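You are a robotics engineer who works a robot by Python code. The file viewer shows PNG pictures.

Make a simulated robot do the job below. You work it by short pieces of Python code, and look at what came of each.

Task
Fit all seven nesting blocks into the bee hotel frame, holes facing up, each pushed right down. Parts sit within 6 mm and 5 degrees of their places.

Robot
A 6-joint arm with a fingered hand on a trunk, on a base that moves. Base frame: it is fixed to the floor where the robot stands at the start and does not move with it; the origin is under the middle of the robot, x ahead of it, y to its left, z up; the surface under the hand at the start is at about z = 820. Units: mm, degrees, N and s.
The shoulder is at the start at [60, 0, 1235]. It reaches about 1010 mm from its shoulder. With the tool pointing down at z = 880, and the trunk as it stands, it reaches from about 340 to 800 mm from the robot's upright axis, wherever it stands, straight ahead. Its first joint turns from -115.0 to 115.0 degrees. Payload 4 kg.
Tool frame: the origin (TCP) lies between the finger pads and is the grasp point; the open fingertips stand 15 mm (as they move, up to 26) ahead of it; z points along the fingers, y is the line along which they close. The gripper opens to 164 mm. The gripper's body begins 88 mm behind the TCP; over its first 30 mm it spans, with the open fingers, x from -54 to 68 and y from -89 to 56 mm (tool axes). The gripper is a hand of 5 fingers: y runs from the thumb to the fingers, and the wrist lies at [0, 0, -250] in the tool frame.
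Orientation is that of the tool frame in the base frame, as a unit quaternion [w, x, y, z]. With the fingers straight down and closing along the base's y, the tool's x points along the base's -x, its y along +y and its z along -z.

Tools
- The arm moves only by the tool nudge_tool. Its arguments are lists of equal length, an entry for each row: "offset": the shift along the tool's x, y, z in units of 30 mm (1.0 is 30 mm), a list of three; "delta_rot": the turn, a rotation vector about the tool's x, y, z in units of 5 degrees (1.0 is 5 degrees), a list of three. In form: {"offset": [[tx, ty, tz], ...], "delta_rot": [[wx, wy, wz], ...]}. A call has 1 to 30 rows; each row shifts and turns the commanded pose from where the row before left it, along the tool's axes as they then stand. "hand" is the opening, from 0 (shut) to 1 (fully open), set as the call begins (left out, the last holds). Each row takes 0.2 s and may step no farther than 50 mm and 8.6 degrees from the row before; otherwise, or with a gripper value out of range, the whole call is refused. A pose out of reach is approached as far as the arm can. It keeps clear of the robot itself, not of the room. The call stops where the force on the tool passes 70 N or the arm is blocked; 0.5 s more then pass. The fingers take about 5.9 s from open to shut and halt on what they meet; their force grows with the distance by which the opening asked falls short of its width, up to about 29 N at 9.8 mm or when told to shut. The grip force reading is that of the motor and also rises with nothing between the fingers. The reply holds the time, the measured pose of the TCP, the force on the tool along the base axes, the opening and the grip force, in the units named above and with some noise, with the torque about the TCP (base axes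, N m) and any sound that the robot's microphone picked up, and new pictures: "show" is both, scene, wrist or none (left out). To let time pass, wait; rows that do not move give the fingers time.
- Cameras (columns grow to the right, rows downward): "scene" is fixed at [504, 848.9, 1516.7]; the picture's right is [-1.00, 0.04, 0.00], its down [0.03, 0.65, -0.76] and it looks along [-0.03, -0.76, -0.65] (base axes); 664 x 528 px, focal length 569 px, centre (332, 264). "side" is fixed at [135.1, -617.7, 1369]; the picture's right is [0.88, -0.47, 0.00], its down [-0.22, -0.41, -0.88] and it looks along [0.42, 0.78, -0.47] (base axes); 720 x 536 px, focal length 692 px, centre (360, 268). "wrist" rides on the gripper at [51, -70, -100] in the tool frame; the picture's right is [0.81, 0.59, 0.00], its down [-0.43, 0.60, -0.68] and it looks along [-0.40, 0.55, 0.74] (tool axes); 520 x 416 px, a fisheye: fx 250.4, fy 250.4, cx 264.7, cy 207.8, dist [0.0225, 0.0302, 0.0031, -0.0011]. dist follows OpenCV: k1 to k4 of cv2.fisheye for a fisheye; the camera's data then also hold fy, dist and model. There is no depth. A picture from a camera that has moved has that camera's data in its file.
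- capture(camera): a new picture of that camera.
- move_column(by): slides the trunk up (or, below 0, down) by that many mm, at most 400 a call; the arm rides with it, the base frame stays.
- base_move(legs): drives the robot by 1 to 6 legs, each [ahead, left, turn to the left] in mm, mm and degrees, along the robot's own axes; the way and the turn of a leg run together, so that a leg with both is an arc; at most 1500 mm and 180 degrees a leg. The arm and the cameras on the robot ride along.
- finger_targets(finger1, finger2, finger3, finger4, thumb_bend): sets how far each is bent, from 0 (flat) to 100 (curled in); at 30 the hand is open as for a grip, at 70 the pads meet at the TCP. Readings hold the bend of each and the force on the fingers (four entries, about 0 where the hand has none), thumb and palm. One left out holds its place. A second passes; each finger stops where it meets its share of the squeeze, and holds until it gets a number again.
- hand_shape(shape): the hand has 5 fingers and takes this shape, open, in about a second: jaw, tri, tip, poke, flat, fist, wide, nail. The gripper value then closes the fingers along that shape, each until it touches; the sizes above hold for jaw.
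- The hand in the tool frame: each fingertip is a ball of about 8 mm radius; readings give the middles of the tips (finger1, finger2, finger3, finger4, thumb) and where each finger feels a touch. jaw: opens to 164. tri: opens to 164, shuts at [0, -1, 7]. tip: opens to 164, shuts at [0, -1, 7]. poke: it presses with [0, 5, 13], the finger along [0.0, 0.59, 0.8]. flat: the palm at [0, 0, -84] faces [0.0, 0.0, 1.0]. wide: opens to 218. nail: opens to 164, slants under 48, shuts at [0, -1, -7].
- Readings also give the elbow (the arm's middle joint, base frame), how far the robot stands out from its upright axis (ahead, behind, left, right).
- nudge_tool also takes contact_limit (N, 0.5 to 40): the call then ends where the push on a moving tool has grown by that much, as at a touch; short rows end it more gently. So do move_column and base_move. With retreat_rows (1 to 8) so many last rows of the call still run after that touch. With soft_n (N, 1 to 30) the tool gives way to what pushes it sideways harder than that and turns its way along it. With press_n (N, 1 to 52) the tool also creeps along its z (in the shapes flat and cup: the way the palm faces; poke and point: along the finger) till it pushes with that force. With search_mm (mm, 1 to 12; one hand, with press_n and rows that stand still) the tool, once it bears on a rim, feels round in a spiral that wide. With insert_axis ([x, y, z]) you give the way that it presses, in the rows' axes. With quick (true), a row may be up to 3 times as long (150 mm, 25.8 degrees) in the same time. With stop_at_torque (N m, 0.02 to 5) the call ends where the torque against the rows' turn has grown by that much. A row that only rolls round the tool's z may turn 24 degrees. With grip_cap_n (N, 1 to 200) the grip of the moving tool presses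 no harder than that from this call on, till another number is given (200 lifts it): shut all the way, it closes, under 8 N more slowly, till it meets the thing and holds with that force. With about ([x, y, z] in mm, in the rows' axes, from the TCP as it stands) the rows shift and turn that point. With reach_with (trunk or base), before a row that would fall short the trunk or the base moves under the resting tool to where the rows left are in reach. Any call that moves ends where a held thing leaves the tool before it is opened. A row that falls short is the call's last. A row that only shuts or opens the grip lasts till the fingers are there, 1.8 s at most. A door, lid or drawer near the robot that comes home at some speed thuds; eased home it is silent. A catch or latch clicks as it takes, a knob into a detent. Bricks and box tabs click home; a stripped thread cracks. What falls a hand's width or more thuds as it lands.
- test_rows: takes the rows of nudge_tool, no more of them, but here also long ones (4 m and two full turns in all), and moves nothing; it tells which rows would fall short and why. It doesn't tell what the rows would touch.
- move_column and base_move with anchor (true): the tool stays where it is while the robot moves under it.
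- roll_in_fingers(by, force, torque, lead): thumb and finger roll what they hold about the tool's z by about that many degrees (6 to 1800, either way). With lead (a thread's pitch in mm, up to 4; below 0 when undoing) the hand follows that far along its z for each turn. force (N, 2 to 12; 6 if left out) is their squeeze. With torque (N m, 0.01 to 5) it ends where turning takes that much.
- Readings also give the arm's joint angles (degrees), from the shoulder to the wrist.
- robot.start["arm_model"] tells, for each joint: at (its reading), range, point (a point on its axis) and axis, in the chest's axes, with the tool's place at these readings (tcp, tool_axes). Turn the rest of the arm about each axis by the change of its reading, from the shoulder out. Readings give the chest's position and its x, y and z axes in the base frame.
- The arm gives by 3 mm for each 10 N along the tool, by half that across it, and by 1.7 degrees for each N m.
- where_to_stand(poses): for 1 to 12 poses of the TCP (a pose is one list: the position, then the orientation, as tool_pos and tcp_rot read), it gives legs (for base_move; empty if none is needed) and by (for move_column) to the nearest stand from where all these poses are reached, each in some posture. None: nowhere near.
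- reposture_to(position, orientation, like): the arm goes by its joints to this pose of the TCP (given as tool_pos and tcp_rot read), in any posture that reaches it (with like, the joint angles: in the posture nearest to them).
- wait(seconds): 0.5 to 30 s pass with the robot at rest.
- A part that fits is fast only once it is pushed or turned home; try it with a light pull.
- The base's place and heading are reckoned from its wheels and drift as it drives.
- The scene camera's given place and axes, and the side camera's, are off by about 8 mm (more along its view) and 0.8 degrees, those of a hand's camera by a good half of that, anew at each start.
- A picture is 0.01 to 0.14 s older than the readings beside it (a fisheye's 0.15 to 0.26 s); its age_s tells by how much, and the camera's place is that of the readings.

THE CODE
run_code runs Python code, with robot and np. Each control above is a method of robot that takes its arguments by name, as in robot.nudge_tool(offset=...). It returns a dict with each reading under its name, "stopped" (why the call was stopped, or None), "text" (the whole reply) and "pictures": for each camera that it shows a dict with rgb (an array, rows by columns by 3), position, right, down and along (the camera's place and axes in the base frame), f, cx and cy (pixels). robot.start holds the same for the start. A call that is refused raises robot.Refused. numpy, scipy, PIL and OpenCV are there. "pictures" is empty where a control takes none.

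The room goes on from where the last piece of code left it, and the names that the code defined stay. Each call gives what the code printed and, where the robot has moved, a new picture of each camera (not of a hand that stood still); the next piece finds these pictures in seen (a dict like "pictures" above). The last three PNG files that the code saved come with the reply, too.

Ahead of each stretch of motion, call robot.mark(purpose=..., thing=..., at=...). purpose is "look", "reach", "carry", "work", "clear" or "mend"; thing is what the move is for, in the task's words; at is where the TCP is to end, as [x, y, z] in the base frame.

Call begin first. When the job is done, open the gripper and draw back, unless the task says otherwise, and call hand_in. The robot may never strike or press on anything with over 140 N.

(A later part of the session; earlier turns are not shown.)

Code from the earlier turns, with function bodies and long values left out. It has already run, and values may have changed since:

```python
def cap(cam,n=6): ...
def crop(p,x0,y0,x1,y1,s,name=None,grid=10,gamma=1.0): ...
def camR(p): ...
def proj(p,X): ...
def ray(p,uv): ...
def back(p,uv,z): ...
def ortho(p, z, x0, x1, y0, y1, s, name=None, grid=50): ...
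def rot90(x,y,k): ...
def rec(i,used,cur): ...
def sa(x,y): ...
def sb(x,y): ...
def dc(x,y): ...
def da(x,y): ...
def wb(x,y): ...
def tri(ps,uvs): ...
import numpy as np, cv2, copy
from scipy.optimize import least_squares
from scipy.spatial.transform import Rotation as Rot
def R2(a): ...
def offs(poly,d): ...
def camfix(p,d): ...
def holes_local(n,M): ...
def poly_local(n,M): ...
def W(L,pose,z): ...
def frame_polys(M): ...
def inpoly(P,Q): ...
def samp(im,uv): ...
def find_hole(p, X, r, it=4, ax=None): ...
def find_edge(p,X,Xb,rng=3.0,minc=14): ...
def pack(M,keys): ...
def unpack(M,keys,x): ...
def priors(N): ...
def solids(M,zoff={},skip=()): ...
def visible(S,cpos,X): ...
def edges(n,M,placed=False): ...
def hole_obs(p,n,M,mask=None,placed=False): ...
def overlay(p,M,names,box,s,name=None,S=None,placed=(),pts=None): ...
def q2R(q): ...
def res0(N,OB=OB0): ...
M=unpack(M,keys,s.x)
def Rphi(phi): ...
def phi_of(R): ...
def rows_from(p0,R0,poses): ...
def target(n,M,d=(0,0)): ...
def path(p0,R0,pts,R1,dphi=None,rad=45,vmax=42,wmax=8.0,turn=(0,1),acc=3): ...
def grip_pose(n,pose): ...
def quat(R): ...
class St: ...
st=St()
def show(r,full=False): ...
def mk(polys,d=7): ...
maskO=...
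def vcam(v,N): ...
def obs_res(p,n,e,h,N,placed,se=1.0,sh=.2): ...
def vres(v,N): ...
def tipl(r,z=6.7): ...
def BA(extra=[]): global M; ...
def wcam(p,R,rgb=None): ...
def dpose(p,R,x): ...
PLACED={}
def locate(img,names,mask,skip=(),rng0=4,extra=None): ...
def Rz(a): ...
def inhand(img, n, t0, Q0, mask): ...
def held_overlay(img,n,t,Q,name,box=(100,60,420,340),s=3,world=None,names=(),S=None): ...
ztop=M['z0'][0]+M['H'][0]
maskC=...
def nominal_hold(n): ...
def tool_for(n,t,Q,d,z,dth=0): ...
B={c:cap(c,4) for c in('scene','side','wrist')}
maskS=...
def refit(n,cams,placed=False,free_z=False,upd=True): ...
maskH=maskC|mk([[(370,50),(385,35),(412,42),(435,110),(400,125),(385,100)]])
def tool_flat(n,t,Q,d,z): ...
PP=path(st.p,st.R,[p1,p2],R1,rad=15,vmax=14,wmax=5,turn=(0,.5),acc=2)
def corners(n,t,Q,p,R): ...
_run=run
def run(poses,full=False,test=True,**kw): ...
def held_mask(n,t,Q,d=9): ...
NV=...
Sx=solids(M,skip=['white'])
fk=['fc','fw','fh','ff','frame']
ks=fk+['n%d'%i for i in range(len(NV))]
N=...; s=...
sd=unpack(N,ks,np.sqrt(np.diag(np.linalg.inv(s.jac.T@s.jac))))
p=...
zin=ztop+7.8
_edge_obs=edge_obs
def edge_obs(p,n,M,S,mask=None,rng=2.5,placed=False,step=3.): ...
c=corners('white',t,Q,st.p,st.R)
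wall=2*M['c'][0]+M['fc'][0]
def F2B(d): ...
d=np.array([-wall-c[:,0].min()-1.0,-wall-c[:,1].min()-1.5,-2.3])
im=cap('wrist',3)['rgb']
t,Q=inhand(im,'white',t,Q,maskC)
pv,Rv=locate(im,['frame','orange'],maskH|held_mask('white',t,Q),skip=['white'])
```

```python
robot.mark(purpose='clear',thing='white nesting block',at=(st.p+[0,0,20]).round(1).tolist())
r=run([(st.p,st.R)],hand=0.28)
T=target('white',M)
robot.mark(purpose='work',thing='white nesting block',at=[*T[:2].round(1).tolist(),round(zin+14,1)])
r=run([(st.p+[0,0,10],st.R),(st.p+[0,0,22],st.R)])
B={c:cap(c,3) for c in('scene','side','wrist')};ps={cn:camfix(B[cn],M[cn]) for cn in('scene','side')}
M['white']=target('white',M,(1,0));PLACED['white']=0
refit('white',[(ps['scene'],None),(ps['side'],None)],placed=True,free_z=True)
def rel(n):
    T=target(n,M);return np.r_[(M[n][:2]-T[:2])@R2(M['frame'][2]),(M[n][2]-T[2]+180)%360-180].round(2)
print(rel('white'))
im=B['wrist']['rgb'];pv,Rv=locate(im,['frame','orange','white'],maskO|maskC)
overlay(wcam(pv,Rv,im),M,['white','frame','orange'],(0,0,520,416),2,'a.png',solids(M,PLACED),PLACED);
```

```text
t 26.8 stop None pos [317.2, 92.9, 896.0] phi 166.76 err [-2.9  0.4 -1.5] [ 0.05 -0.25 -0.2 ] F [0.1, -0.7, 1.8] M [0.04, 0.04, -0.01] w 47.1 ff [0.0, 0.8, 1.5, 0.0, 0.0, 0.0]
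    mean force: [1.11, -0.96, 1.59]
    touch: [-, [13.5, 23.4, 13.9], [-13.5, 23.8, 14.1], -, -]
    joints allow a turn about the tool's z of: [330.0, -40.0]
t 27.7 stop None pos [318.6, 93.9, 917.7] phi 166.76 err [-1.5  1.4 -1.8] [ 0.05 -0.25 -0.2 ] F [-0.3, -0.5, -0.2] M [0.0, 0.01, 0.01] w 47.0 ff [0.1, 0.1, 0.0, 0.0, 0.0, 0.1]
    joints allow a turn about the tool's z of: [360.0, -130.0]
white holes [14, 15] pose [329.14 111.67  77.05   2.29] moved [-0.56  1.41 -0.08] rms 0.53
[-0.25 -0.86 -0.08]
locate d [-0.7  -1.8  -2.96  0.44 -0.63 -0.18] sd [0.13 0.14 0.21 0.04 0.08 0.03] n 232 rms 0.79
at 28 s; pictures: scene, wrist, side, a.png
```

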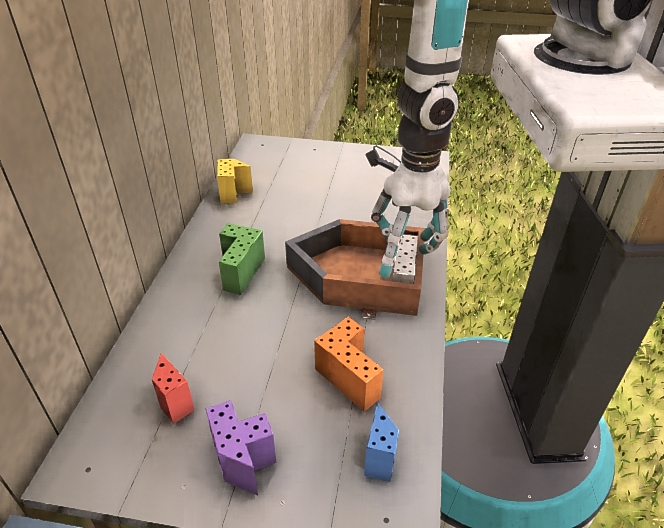

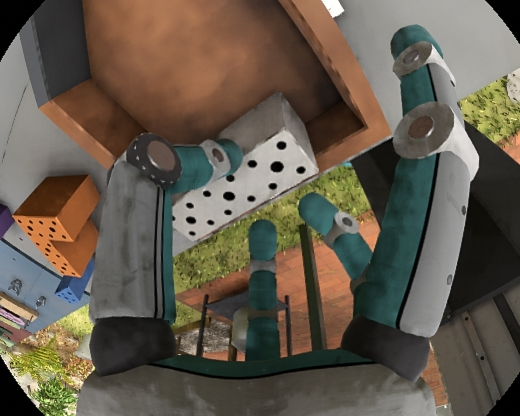

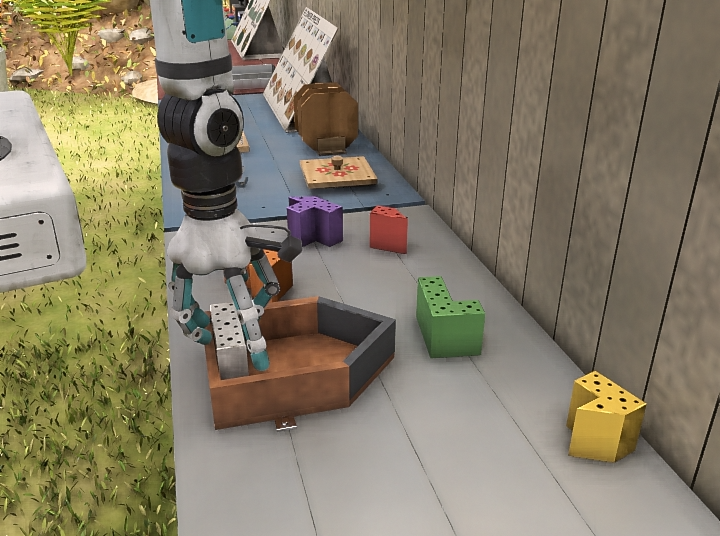

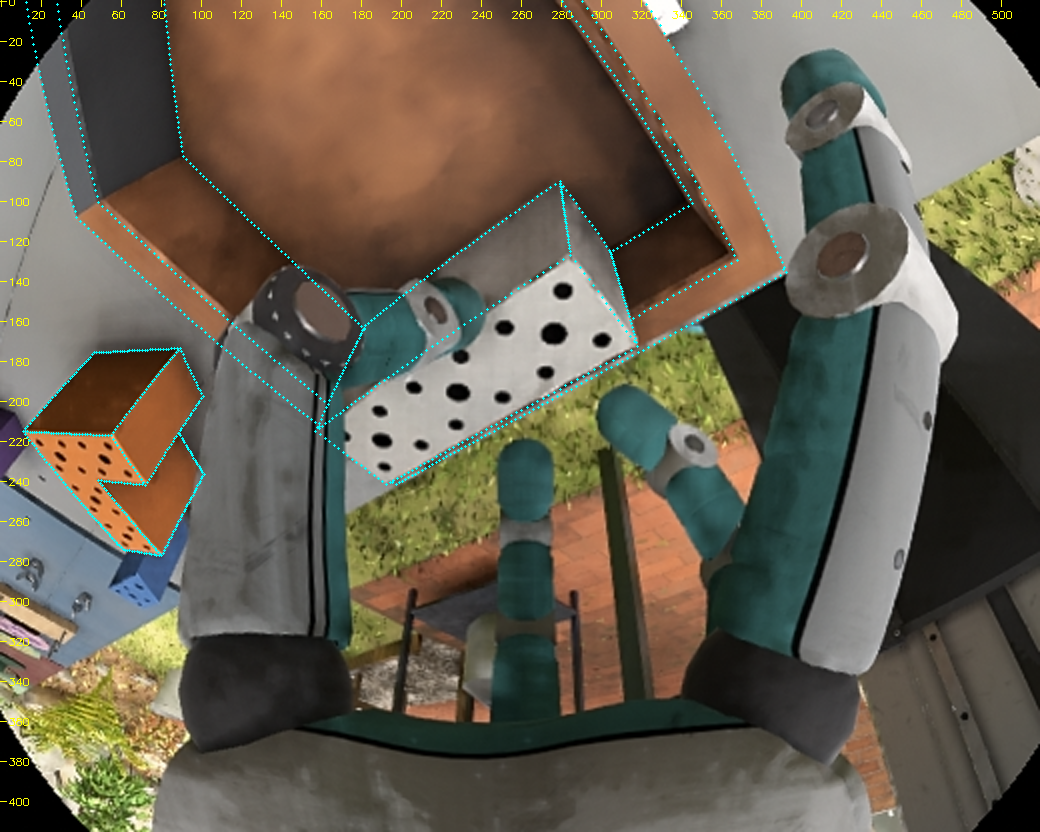

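```python
st.p=st.p+[0,-1.5,-.5]
T=M['white'];top=np.r_[T[:2],919.5]
r=run([(st.p+(top-st.p)*k,st.R) for k in(.15,.4,.65,.85,1)],hand=0.06)
r=run([(top+[0,0,-2.5*i],st.R) for i in range(1,7)],contact_limit=10,full=True)
B={c:cap(c,3) for c in('scene','side')};ps={cn:camfix(B[cn],M[cn]) for cn in('scene','side')}
refit('white',[(ps['scene'],None),(ps['side'],None)],placed=True,free_z=True,upd=False)
```

```text
t 29.2 stop None pos [326.9, 114.2, 918.7] phi 166.60 err [-2.2  2.5 -0.8] [ 0.05 -0.25 -0.36] F [-0.4, -0.3, 0.2] M [0.03, 0.0, 0.03] w 14.1 ff [0.0, 0.1, 0.0, 0.0, 0.0, 0.0]
    joints allow a turn about the tool's z of: [330.0, -40.0]
t 30.6 stop stopped in row 4: the force on the tool changed by as much as was asked; the commanded pose now lies on the row's line, as far along as the tool got pos [327.2, 114.8, 916.0] phi 166.76 err [-1.9  3.1 11.5] [ 0.05 -0.25 -0.2 ] F [0.0, 0.6, 2.1] M [-0.02, 0.03, 0.01] w 9.0 ff [0.0, 1.2, 0.0, 0.0, 0.9, 0.0]
t: 30.6
tool_pos: [327.2, 114.8, 916.0]
tcp_rot: [0.002, -0.621, 0.784, -0.001]
force: [0.0, 0.6, 2.1]
moment: [-0.02, 0.03, 0.01]
width: 9.0
finger_force: 0.0
shape: tri
bend: [0.0, 68.0, 67.0, 0.0, 68.0]
finger forces: [0.0, 1.2, 0.0, 0.0, 0.9, 0.0]
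fingertips: [[111.5, -37.7, -11.1], [8.1, 9.6, 6.8], [-7.8, 9.6, 7.2], [-113.1, -36.8, -11.3], [0.6, -12.8, 6.6]]
touch: [-, [6.2, 10.2, 14.5], -, -, [0.6, -13.7, 15.0]]
joint angles: [-23.1, 34.5, 0.0, 143.0, 0.3, 2.2, -144.0]
elbow: [271.1, 88.1, 1566.0]
joints allow a turn about the tool's z of: [340.0, -50.0]
trunk travel left (down, up): [-828.0, 162.0]
robot x, y, heading: [-0.3, 2.9, -0.2]
stands out: [409.0, 308.0, 308.0, 308.0]
chest position: [1.4, 1.9, 1300.0]
chest axes: [[1.0, 0.0, -0.0009], [0.0, 1.0, -0.0014], [0.0009, 0.0014, 1.0]]
stopped in row 4: the force on the tool changed by as much as was asked; the commanded pose now lies on the row's line, as far along as the tool got
white holes [6, 5] pose [329.18 111.67  77.07   2.36] moved [0.04 0.01 0.01] rms 0.4
at 31 s; pictures: scene, wrist, side
```

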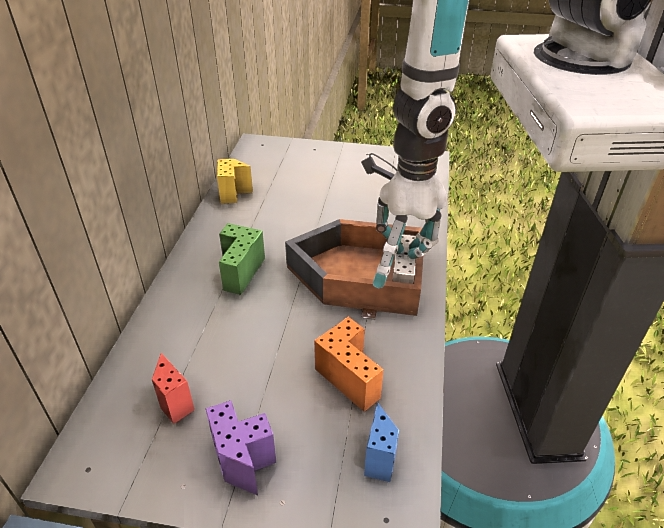

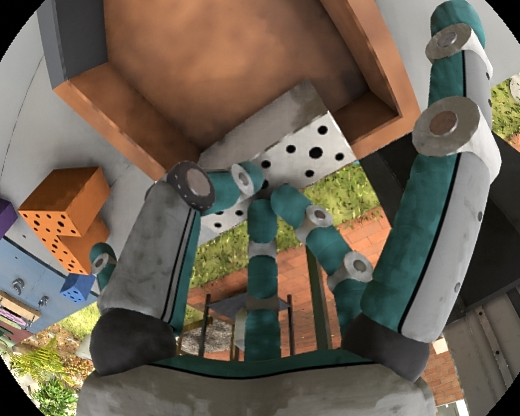

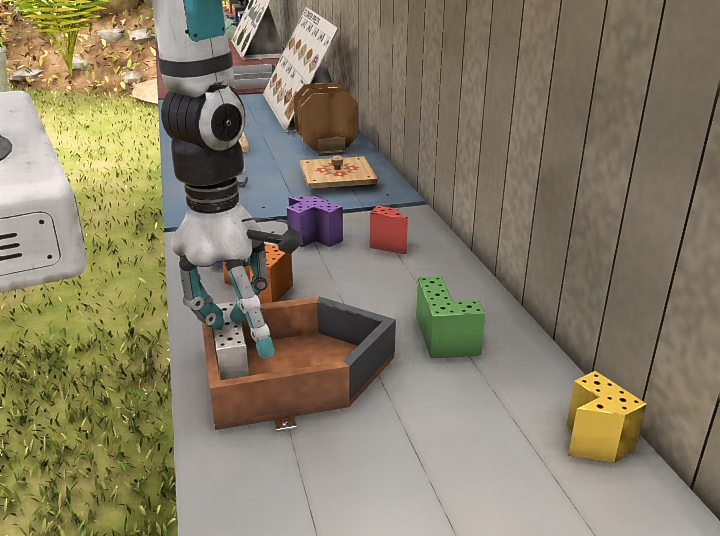

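```python
M['ff']=np.array([10.1]);M['fc']=np.array([0.3]);M['fw']=np.array([13.5]);zin=ztop+10.1
st.R=Rphi(166.9)
st.p,st.R=locate(cap('wrist',3)['rgb'],['frame','orange','white'],maskS)
n='orange';a,fa=grip_pose(n,M[n]);zg=ztop-5
robot.mark(purpose='reach',thing='orange nesting block',at=[*a.round(1).tolist(),round(zg,1)])
r=run(path(st.p,st.R,[st.p+[6,4,35],np.r_[a,995]],Rphi(fa),rad=22,turn=(.05,1)),hand=0.33)
r=robot.move_column(by=-80);st.p=st.p+[0,0,-80];st.last=r;show(r)
im=cap('wrist',3)['rgb'];maskP=maskO|maskC
st.p,st.R=locate(im,['orange','purple','red'],maskP)
overlay(wcam(st.p,st.R,im),M,['orange','purple','red','blue'],(0,0,520,416),2,'a.png',solids(M,PLACED),PLACED);
```

```text
locate d [ 1.25 -2.82  1.36  0.21 -0.08 -0.21] sd [0.13 0.07 0.19 0.04 0.09 0.03] n 242 rms 0.52
t 34.8 stop None pos [445.0, 325.2, 992.1] phi 40.20 err [-2.6  4.5 -2.9] [-0.25 -0.26  0.17] F [0.6, 0.2, -0.3] M [-0.01, -0.02, -0.01] w 53.2 ff [0.1, 0.1, 0.1, 0.0, 0.1, 0.0]
    joints allow a turn about the tool's z of: [170.0, -170.0]
t 36.3 stop None pos [446.2, 324.9, 913.2] phi 40.20 err [-1.4  4.2 -1.8] [-0.2  -0.16  0.17] F [-0.2, 0.1, 1.3] M [0.0, -0.01, -0.02] w 53.2 ff [0.0, 0.0, 0.0, 0.1, 0.1, 0.1]
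locate d [-1.94  0.16 -0.84 -0.13 -0.26  0.21] sd [0.08 0.06 0.14 0.08 0.05 0.03] n 234 rms 0.64
at 36 s; pictures: scene, wrist, side, a.png
```

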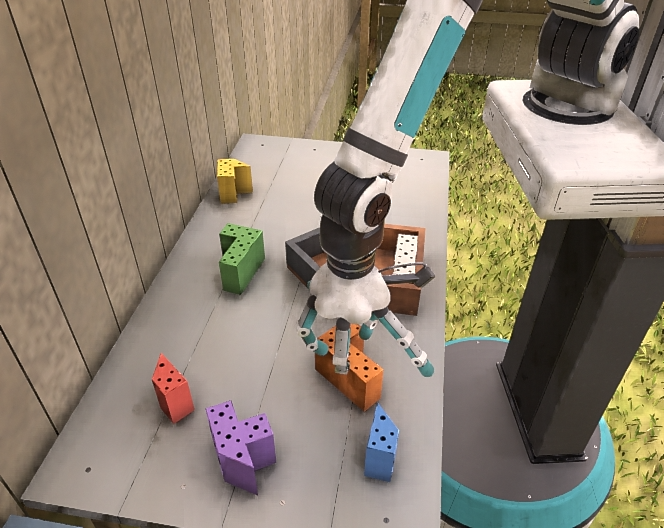

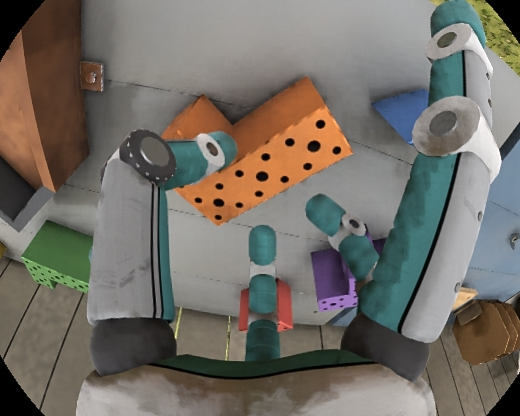

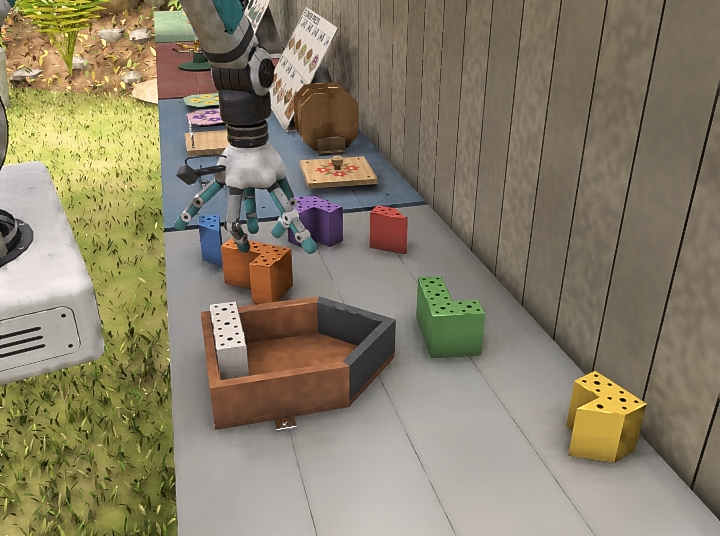

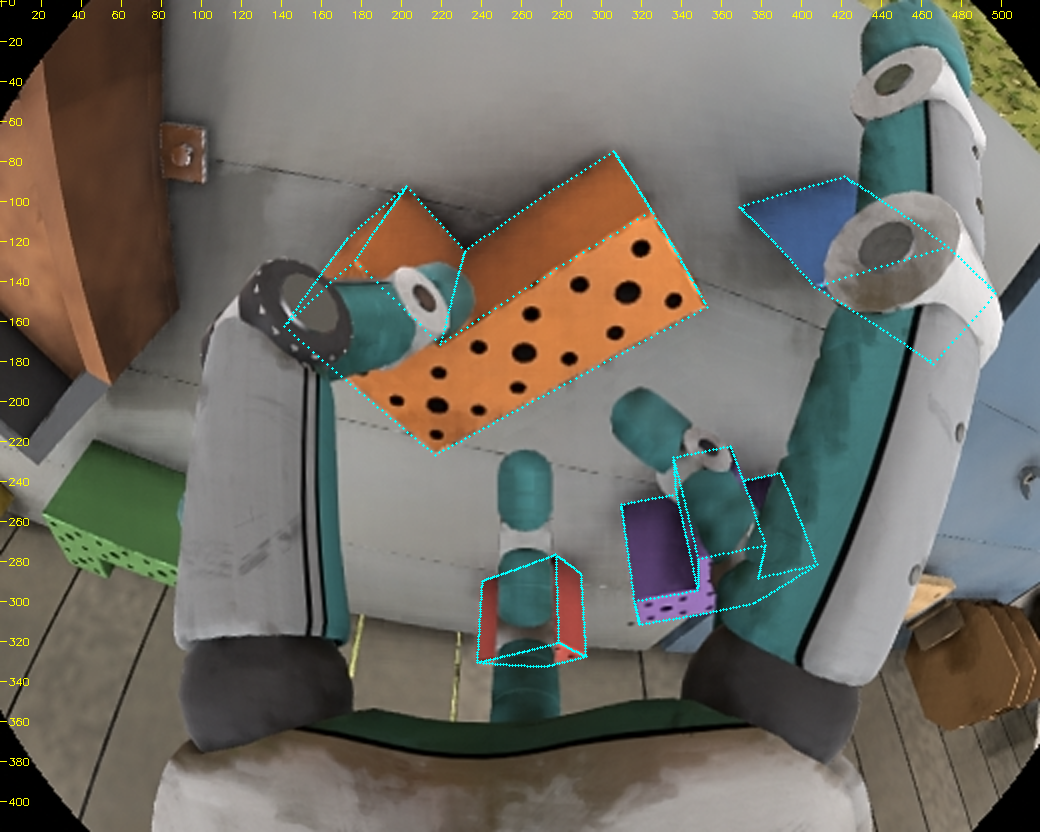

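```python
p=wcam(st.p,st.R,im);e=edge_obs(p,'orange',M,solids(M,PLACED),maskP,rng=3)
for k in sorted(set(e[0])):
    ee=tuple(x[e[0]==k] for x in e)
    f=lambda g:obs_res(p,'orange',ee,None,{**M,'g':g},False)[0]
    s=least_squares(f,[.5],loss='soft_l1');print(k,len(ee[0]),s.x.round(2),np.abs(s.jac).mean().round(2),end=' | ')
print()
def grasp(n):
    global t,Q,im
    a,fa=grip_pose(n,M[n])
    r=run(path(st.p,st.R,[np.r_[a,zg]],Rphi(fa),vmax=15,acc=2))
    if r['stopped'] or max(r['finger forces'])>1.5: raise RuntimeError('touch on the way down')
    r=run([(st.p,st.R)],hand=0.0)
    im=cap('wrist',3)['rgb'];t,Q=inhand(im,n,*nominal_hold(n),maskC)
    held_overlay(im,n,t,Q,'a.png')
grasp('orange')
```

```text
0 25 [1.34] 1.1 | 1 16 [0.56] 1.36 | 2 17 [1.04] 0.95 | 5 11 [1.39] 0.98 | 7 10 [0.35] 1.25 | 8 20 [0.63] 1.16 | 9 11 [0.65] 1.17 | 10 9 [0.92] 0.97 | 13 14 [0.5] 1.16 | 14 8 [0.4] 1.57 | 16 7 [0.27] 0.91 | 
t 37.2 stop None pos [448.0, 324.7, 882.8] phi 39.84 err [ 0.4  4.  -3. ] [ 0.05  0.1  -0.19] F [1.0, -0.7, -0.2] M [0.0, -0.02, 0.0] w 53.2 ff [0.0, 0.1, 0.0, 0.0, 0.1, 0.0]
    joints allow a turn about the tool's z of: [170.0, -170.0]
t 39.5 stop None pos [447.9, 324.7, 883.0] phi 39.84 err [ 0.3  4.  -2.8] [ 0.05  0.1  -0.19] F [0.3, -0.4, 0.0] M [0.01, 0.0, 0.01] w 36.2 ff [0.0, 15.3, 14.3, 0.0, 29.3, 0.0]
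    mean force: [-0.16, 0.01, 0.09]
    touch: [-, [13.3, 15.6, 5.2], [-13.4, 15.8, 4.9], -, [0.3, -19.9, 5.8]]
    joints allow a turn about the tool's z of: [170.0, -170.0]
inhand orange 12 holes rms px 0.05 d [ 0.05  1.54 -2.11 -0.26  0.68  0.02] sd [0.04 0.05 0.06 0.21 0.1  0.07] t [-33.95  -1.16  -7.11] tilt [-0.68 -0.26]
at 39 s; pictures: scene, wrist, side, a.png
```

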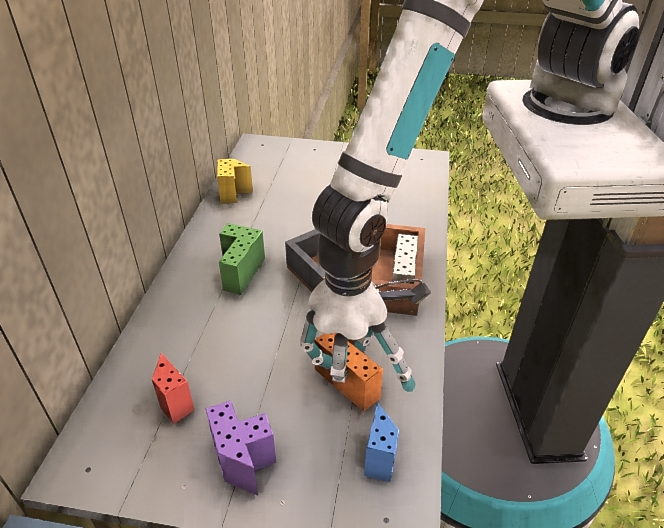

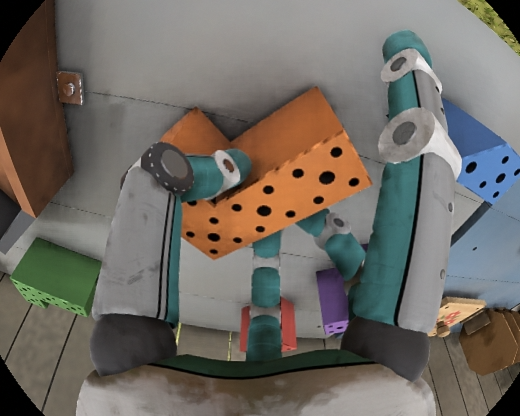

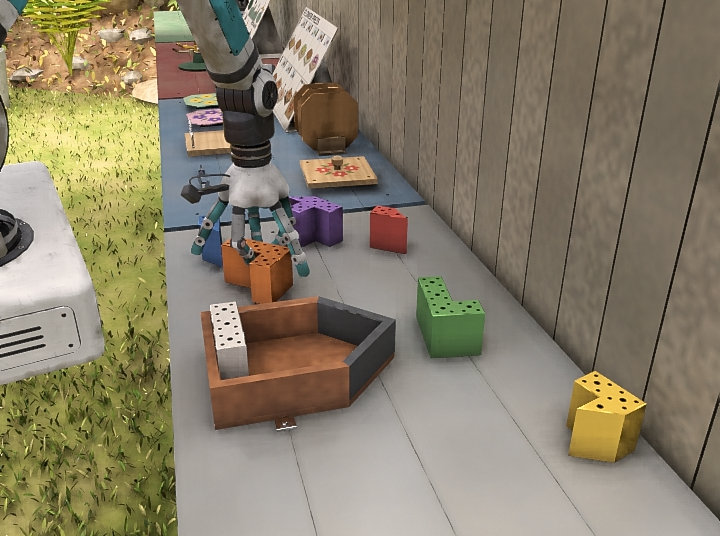

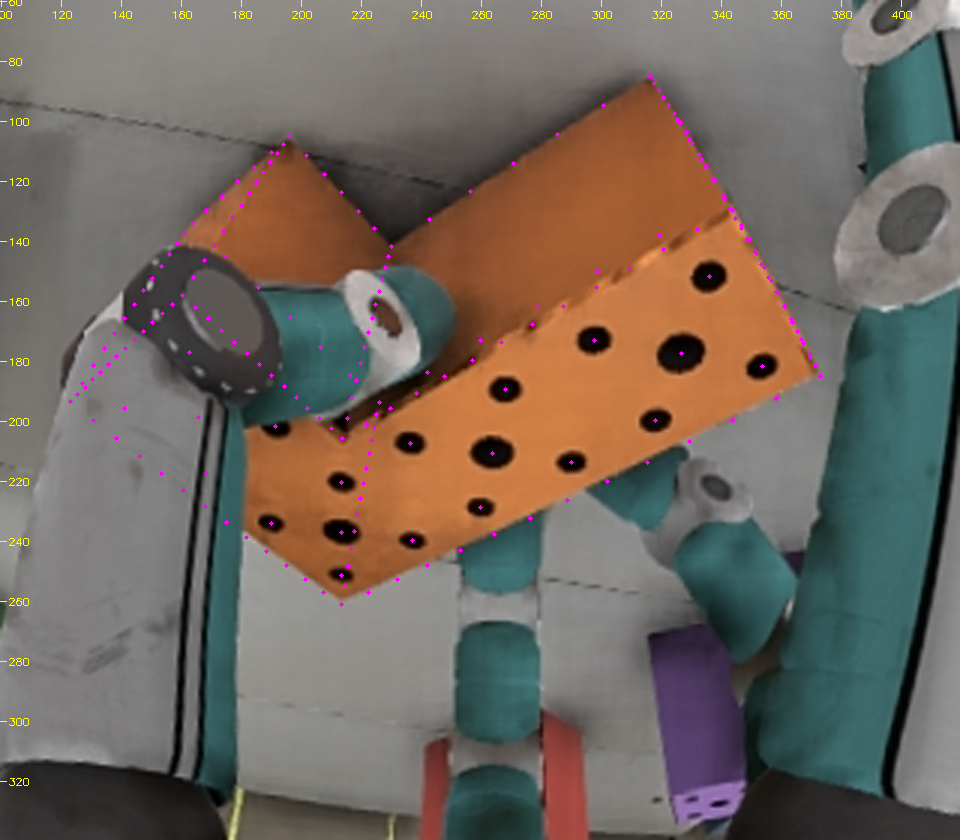

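```python
def measure(n,names,pic=True,rng0=4):
    global t,Q,im,pv,Rv
    im=cap('wrist',4)['rgb'];t,Q=inhand(im,n,t,Q,maskC)
    pv,Rv=locate(im,names,maskH|held_mask(n,t,Q,13),skip=[n],rng0=rng0)
    state(n,pv,Rv)
    if pic: held_overlay(im,n,t,Q,'a.png',box=(0,0,520,416),s=2,world=(pv,Rv),names=names,S=solids(M,PLACED,[n]))
def state(n,p,R):
    T=target(n,M);F=Rz(M['frame'][2]);RB=R@Q;top=p+R@t;bot=top-68*RB[:,2]
    yaw=(np.degrees(np.arctan2(RB[1,0],RB[0,0]))-T[2]+180)%360-180
    print(n,'top off',(F.T@(top-np.r_[T[:2],zin])).round(2),'bottom off',(F.T@(bot-np.r_[T[:2],zin-68])).round(2),'yaw %.2f'%yaw,'lean',np.degrees((F.T@RB[:,2])[:2]).round(2))
def carry(n,d,dphi=None,vmax=30,turn0=.22,gap=5):
    pb,Rb=tool_for(n,t,Q,d,zin+68+gap);zc=pb[2]+10
    robot.mark(purpose='carry',thing=n+' nesting block',at=tool_for(n,t,Q,(0,0),zin+22)[0].round(1).tolist())
    PP=path(st.p,st.R,[np.r_[st.p[:2],zc],np.r_[pb[:2],zc],pb],Rb,dphi=dphi,rad=[(28,40),(25,10)],vmax=vmax,wmax=7.8,turn=(turn0,.98))
    print(len(PP),'rows');return run(PP)
r=carry('orange',(2.5,3))
if not r['stopped']: measure('orange',['frame','white','green'])
```

```text
14 rows
t 43.5 stop None pos [360.0, 65.6, 964.4] phi -13.24 err [ 0.2  2.2 -2. ] [ 0.09  0.06 -0.39] F [0.0, -0.1, -2.4] M [0.05, 0.0, 0.03] w 35.4 ff [0.0, 16.6, 16.3, 0.0, 33.0, 0.1]
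    touch: [-, [13.5, 14.9, 5.6], [-13.0, 15.3, 5.1], -, [0.4, -19.7, 6.8]]
    joints allow a turn about the tool's z of: [140.0, -200.0]
inhand orange 13 holes rms px 0.04 d [-0.07 -1.39  0.87 -0.87  0.79 -0.38] sd [0.04 0.05 0.06 0.18 0.1  0.07] t [-34.01  -2.55  -6.24] tilt [-1.48 -1.12]
locate d [-0.02  1.81 -1.   -0.01 -0.21 -0.33] sd [0.2  0.19 0.21 0.16 0.17 0.06] n 61 rms 0.27
orange top off [ 0.8   0.97 71.11] bottom off [-0.18  2.24 71.13] yaw 0.07 lean [ 0.83 -1.07]
at 44 s; pictures: scene, wrist, side, a.png
```

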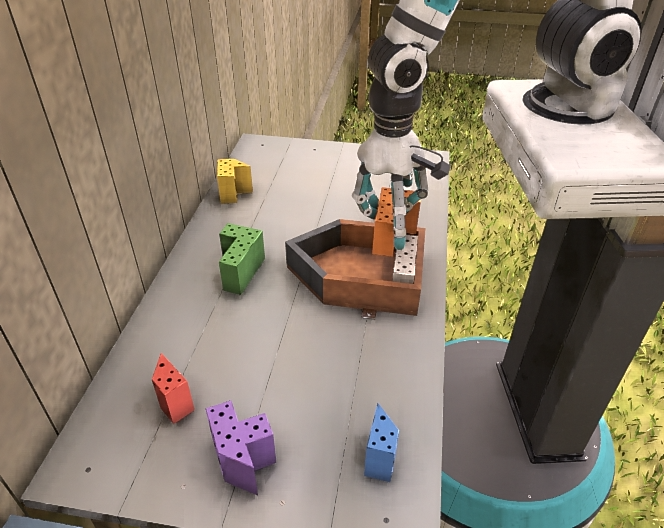

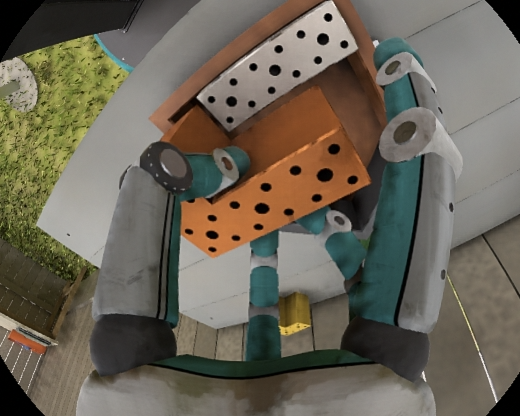

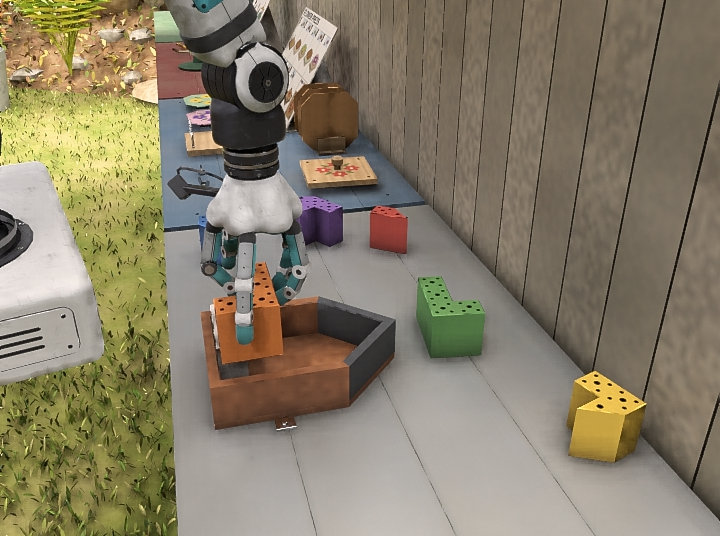

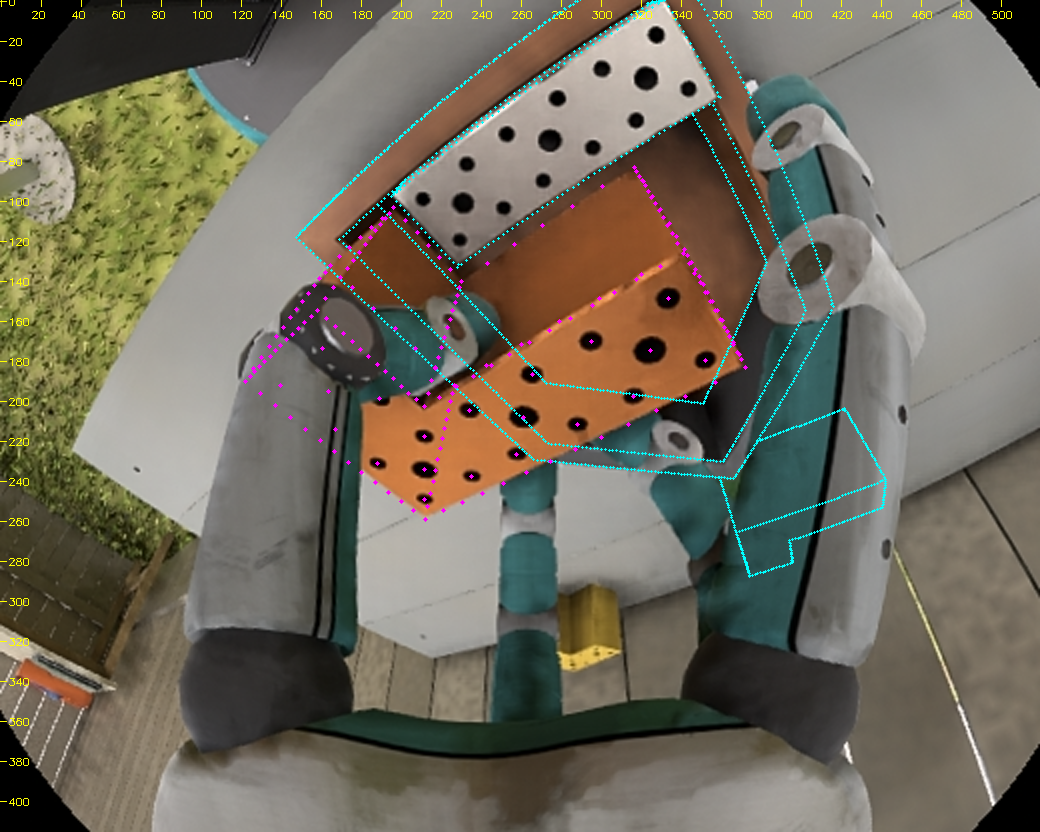

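```python
def insert(n,steps,limit=8):
    st.p,st.R=pv,Rv
    return run([tool_for(n,t,Q,(x,y),zin+h) for x,y,h in steps],contact_limit=limit)
r=insert('orange',[(.5,2.2,70),(.5,2.2,66),(.3,2,60),(0,1.7,54),(0,1.3,48),(0,1,42),(0,.5,36),(.2,-.2,30),(.4,-1.2,23.5)])
measure('orange',['frame','white','yellow'])
```

```text
t 46.0 stop None pos [357.6, 68.9, 916.2] phi -13.19 err [-0.1  2.9 -1.1] [-0.24  0.37  0.06] F [1.0, 0.2, -1.3] M [0.0, -0.02, 0.05] w 35.3 ff [0.0, 17.9, 17.3, 0.1, 33.5, 0.0]
    touch: [-, [13.9, 15.4, 5.8], [-14.2, 14.6, 6.2], -, [0.0, -19.9, 6.1]]
    joints allow a turn about the tool's z of: [140.0, -200.0]
inhand orange 13 holes rms px 0.03 d [ 0.   -0.23 -0.09 -0.09 -0.28  0.04] sd [0.04 0.05 0.07 0.18 0.1  0.07] t [-34.01  -2.79  -6.33] tilt [-1.2  -1.21]
locate d [ 0.55  0.99  1.24 -0.06 -0.07  0.05] sd [0.08 0.07 0.17 0.14 0.12 0.05] n 93 rms 0.36
orange top off [-0.7  -1.1  24.85] bottom off [-0.31 -0.89 24.86] yaw 0.01 lean [-0.32 -0.18]
at 46 s; pictures: scene, wrist, side, a.png
```

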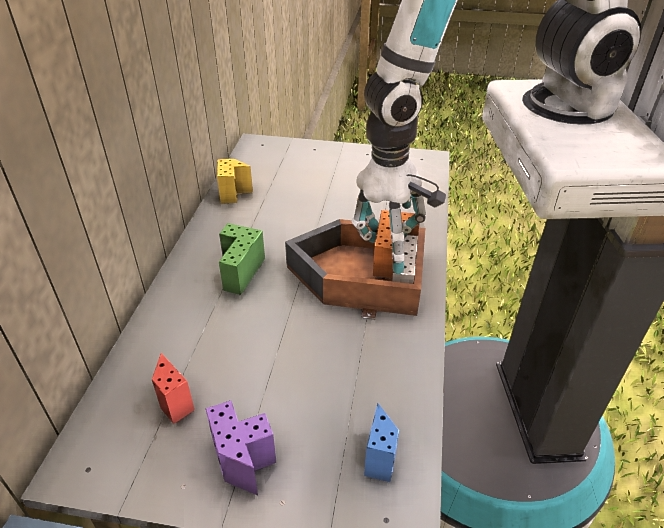

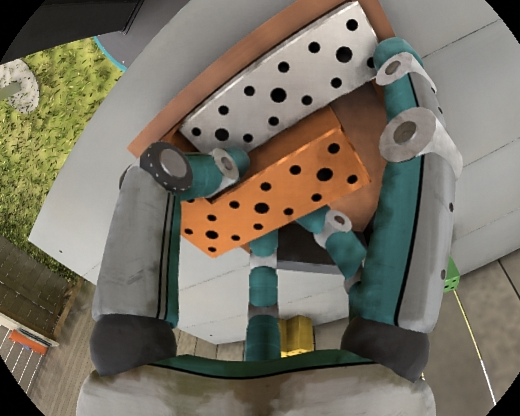

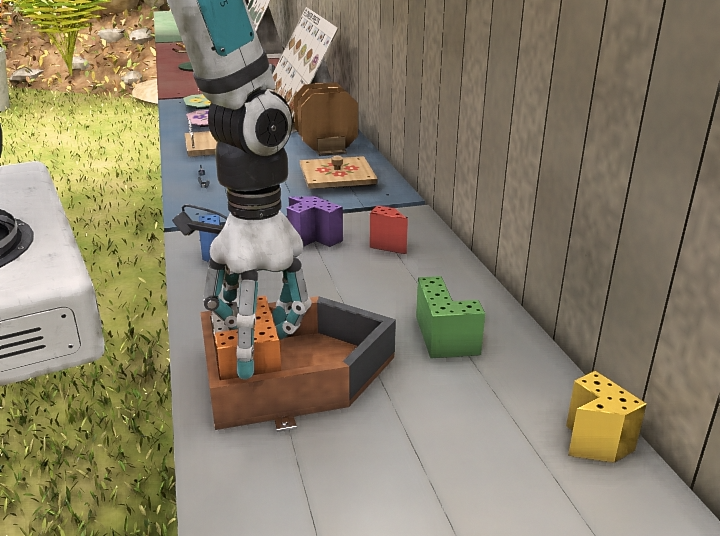

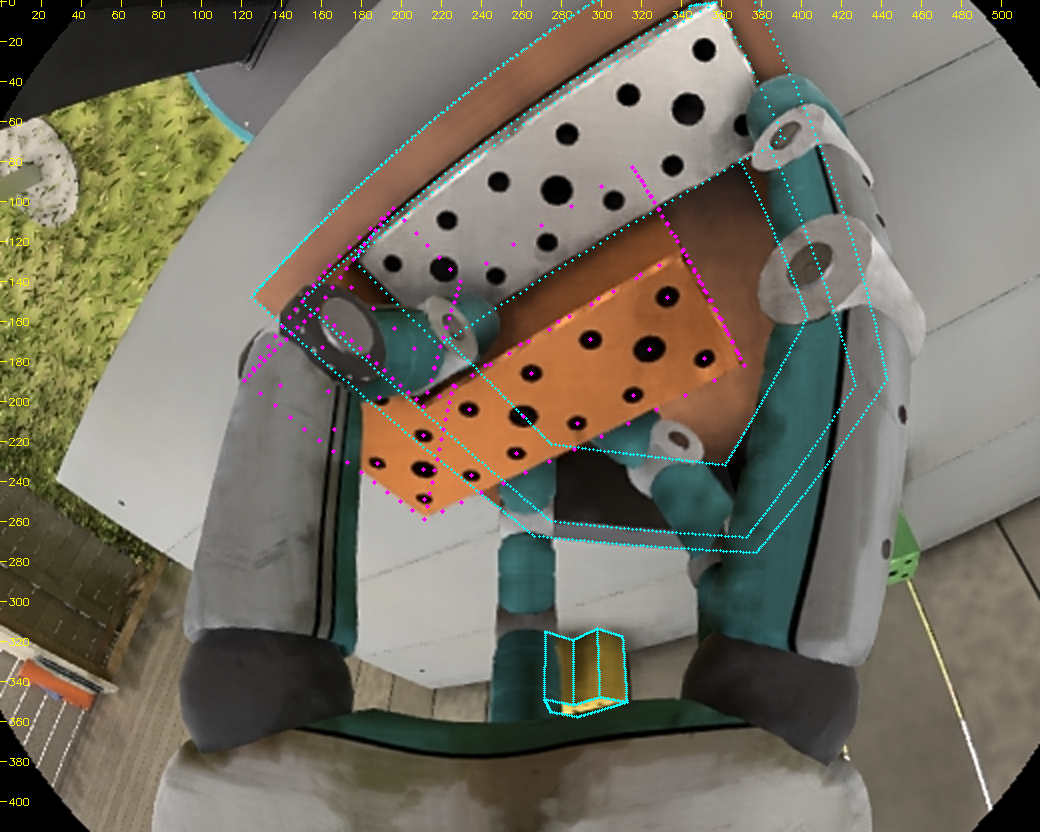

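```python
def release(n,d):
    global B,ps
    st.p,st.R=pv,Rv
    if d is not None: r=run([(st.p+F2B(d),st.R)])
    robot.mark(purpose='clear',thing=n+' nesting block',at=(st.p+[0,0,3]).round(1).tolist())
    r=run([(st.p,st.R)],hand=0.27)
    B={c:cap(c,3) for c in('scene','side','wrist')};ps={cn:camfix(B[cn],M[cn]) for cn in('scene','side')}
def settle(n,names,mask=None):
    im=B['wrist']['rgb'];mask=(maskP|maskH) if mask is None else mask
    p,R=locate(im,names,mask,skip=[n]);pw=wcam(p,R,im)
    if n not in PLACED: M[n]=target(n,M);PLACED[n]=0
    x=refit(n,[(pw,mask)],placed=True,free_z=True);print('rel',rel(n),'dz',x[3].round(2))
    overlay(pw,M,list(PLACED)+['frame'],(0,0,520,416),2,'a.png',solids(M,PLACED),PLACED)
    return p,R,x[3]
release('orange',(1.4,0,-2.2))
p_,R_,dz=settle('orange',['frame','white','yellow'])
```

```text
t 46.5 stop None pos [357.6, 68.7, 915.0] phi -13.10 err [-0.3  3.1 -1.3] [-0.08  0.51  0.1 ] F [0.5, 1.4, 4.0] M [0.06, 0.09, -0.04] w 35.4 ff [0.0, 18.2, 17.3, 0.0, 40.9, 0.0]
    touch: [-, [13.8, 15.9, 6.2], [-14.3, 14.7, 6.1], -, [1.3, -20.9, 7.7]]
    joints allow a turn about the tool's z of: [140.0, -200.0]
t 48.9 stop None pos [357.3, 68.8, 915.2] phi -13.10 err [-0.6  3.2 -1.1] [-0.16  0.6   0.1 ] F [0.4, 0.2, -0.5] M [0.0, -0.03, 0.0] w 44.2 ff [0.0, 0.1, 0.1, 0.0, 0.0, 0.1]
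    mean force: [0.48, -0.13, -0.06]
    joints allow a turn about the tool's z of: [140.0, -200.0]
locate d [-0.14  0.77 -0.01  0.    0.07  0.01] sd [0.08 0.06 0.15 0.12 0.12 0.05] n 92 rms 0.48
orange holes [15] pose [ 350.23   33.18 -103.32   -0.47] moved [ 1.41 -0.52 -0.45] rms 0.47
rel [ 0.19  1.49 -0.45] dz -0.47
at 49 s; pictures: scene, wrist, side, a.png
```

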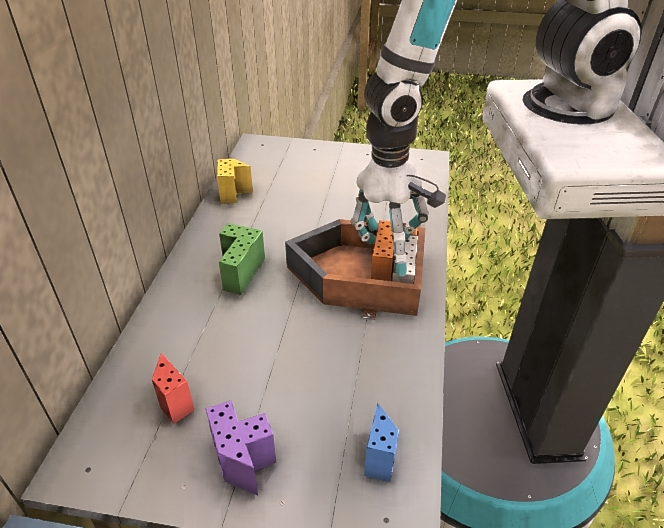

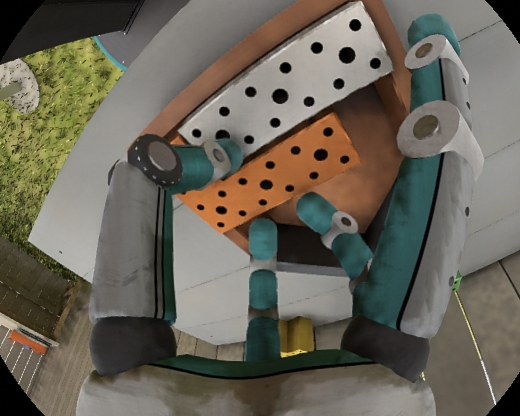

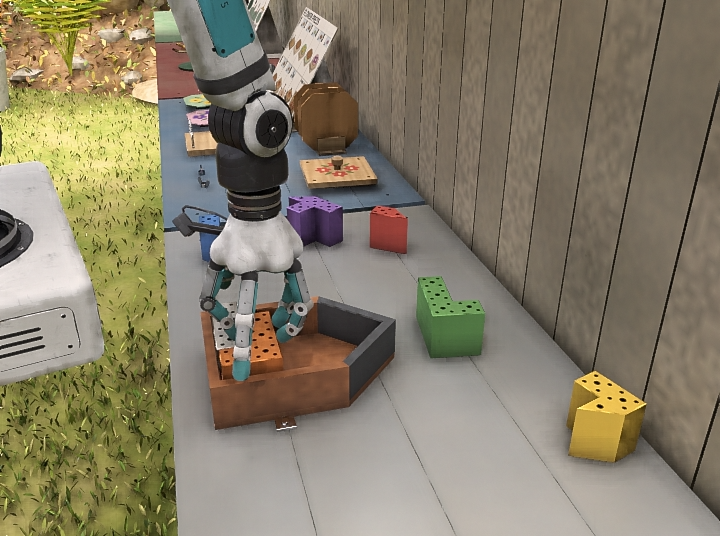

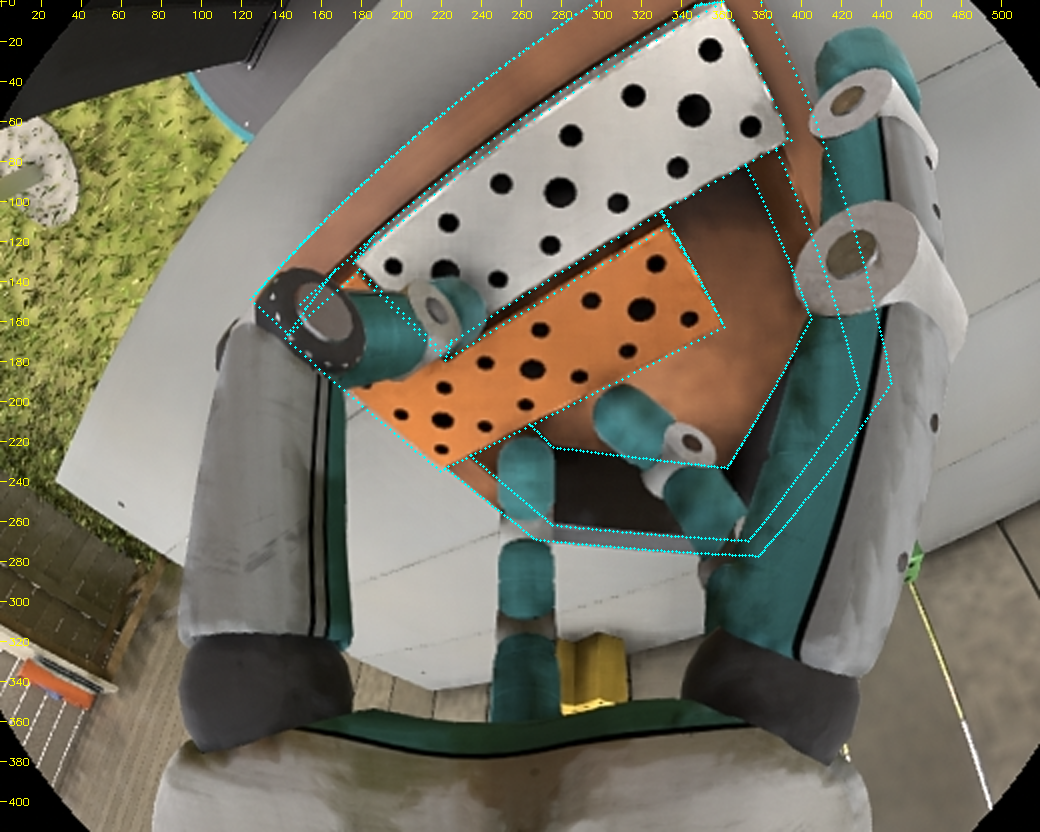

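```python
PUSH={'orange':(-24,0),'green':(-26,0),'yellow':(-14,0),'purple':(10,-2),'red':(6,-1),'blue':(6,1)}
def push(n):
    c=W([PUSH[n]],M[n],0)[0,:2];R=Rphi(phi_of(st.R));top=np.r_[c+1.5*R[:2,1],zin+19]
    robot.mark(purpose='work',thing=n+' nesting block',at=[*top[:2].round(1).tolist(),round(zin+14,1)])
    d=top-st.p;dr=Rot.from_matrix(R@st.R.T).as_rotvec()
    r=run([(st.p+d*[k,k,kz],Rot.from_rotvec(dr*k).as_matrix()@st.R) for k,kz in((.05,.8),(.3,1),(.6,1),(.85,1),(1,1))],hand=0.075)
    if r['stopped']: raise RuntimeError('stopped')
    r=run([(top+[0,0,-2.5*i],R) for i in range(1,7)],contact_limit=10)
    st.p=np.r_[top[:2],r['tool_pos'][2]+1.2];st.R=R
def reach(n,names,dphi=None,zc=950,hand=0.33,turn=(.03,.97)):
    global im
    a,fa=grip_pose(n,M[n])
    robot.mark(purpose='reach',thing=n+' nesting block',at=[*a.round(1).tolist(),round(zg,1)])
    PP=path(st.p,st.R,[np.r_[st.p[:2],zc],np.r_[a,zc],np.r_[a,915]],Rphi(fa),dphi=dphi,rad=[(25,60),(60,30)],turn=turn);print(len(PP),'rows')
    r=run(PP,hand=hand)
    im=cap('wrist',3)['rgb'];st.p,st.R=locate(im,names,maskP)
    overlay(wcam(st.p,st.R,im),M,names,(0,0,520,416),2,'a.png',solids(M,PLACED),PLACED)
def survey(upd=True):
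    Bs={c:cap(c,5) for c in('scene','side')};pp_={cn:camfix(Bs[cn],M[cn]) for cn in Bs}
    for n in PLACED:
        x=refit(n,[(pp_['scene'],None),(pp_['side'],None)],placed=True,free_z=True,upd=upd);print('   rel',rel(n))
    return pp_
st.p,st.R=p_,R_
push('orange')
zg=ztop-3.5
reach('green',['green','frame','white','orange'],dphi=171)
```

```text
t 50.4 stop None pos [357.2, 58.2, 918.3] phi -13.08 err [-0.   2.  -1.6] [-0.19  0.43  0.11] F [-0.6, -0.1, -0.1] M [0.04, 0.01, 0.0] w 12.2 ff [0.0, 0.0, 0.0, 0.0, 0.0, 0.1]
    joints allow a turn about the tool's z of: [150.0, -190.0]
t 51.6 stop stopped in row 4: the force on the tool changed by as much as was asked; the commanded pose now lies on the row's line, as far along as the tool got pos [355.9, 57.5, 915.8] phi -13.07 err [-1.3  1.3 10.9] [-0.21  0.27  0.11] F [0.2, 0.0, 2.2] M [-0.02, -0.02, 0.01] w 12.0 ff [0.0, 0.4, 1.7, 0.0, 0.1, 0.0]
    touch: [-, [6.9, 11.3, 16.4], [-6.1, 13.0, 16.0], -, -]
    joints allow a turn about the tool's z of: [150.0, -190.0]
    stopped in row 4: the force on the tool changed by as much as was asked; the commanded pose now lies on the row's line, as far along as the tool got
24 rows
t 57.0 stop None pos [607.3, 64.0, 913.2] phi 158.49 err [-2.3  1.5 -1.8] [-0.07  0.51  0.26] F [0.1, 0.1, 0.5] M [-0.02, -0.02, -0.01] w 53.9 ff [0.1, 0.1, 0.0, 0.0, 0.0, 0.1]
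    joints allow a turn about the tool's z of: [320.0, -20.0]
locate d [-3.31 -0.43 -1.38  0.15  0.59  0.12] sd [0.04 0.06 0.11 0.09 0.03 0.02] n 240 rms 0.62
at 57 s; pictures: scene, wrist, side, a.png
```

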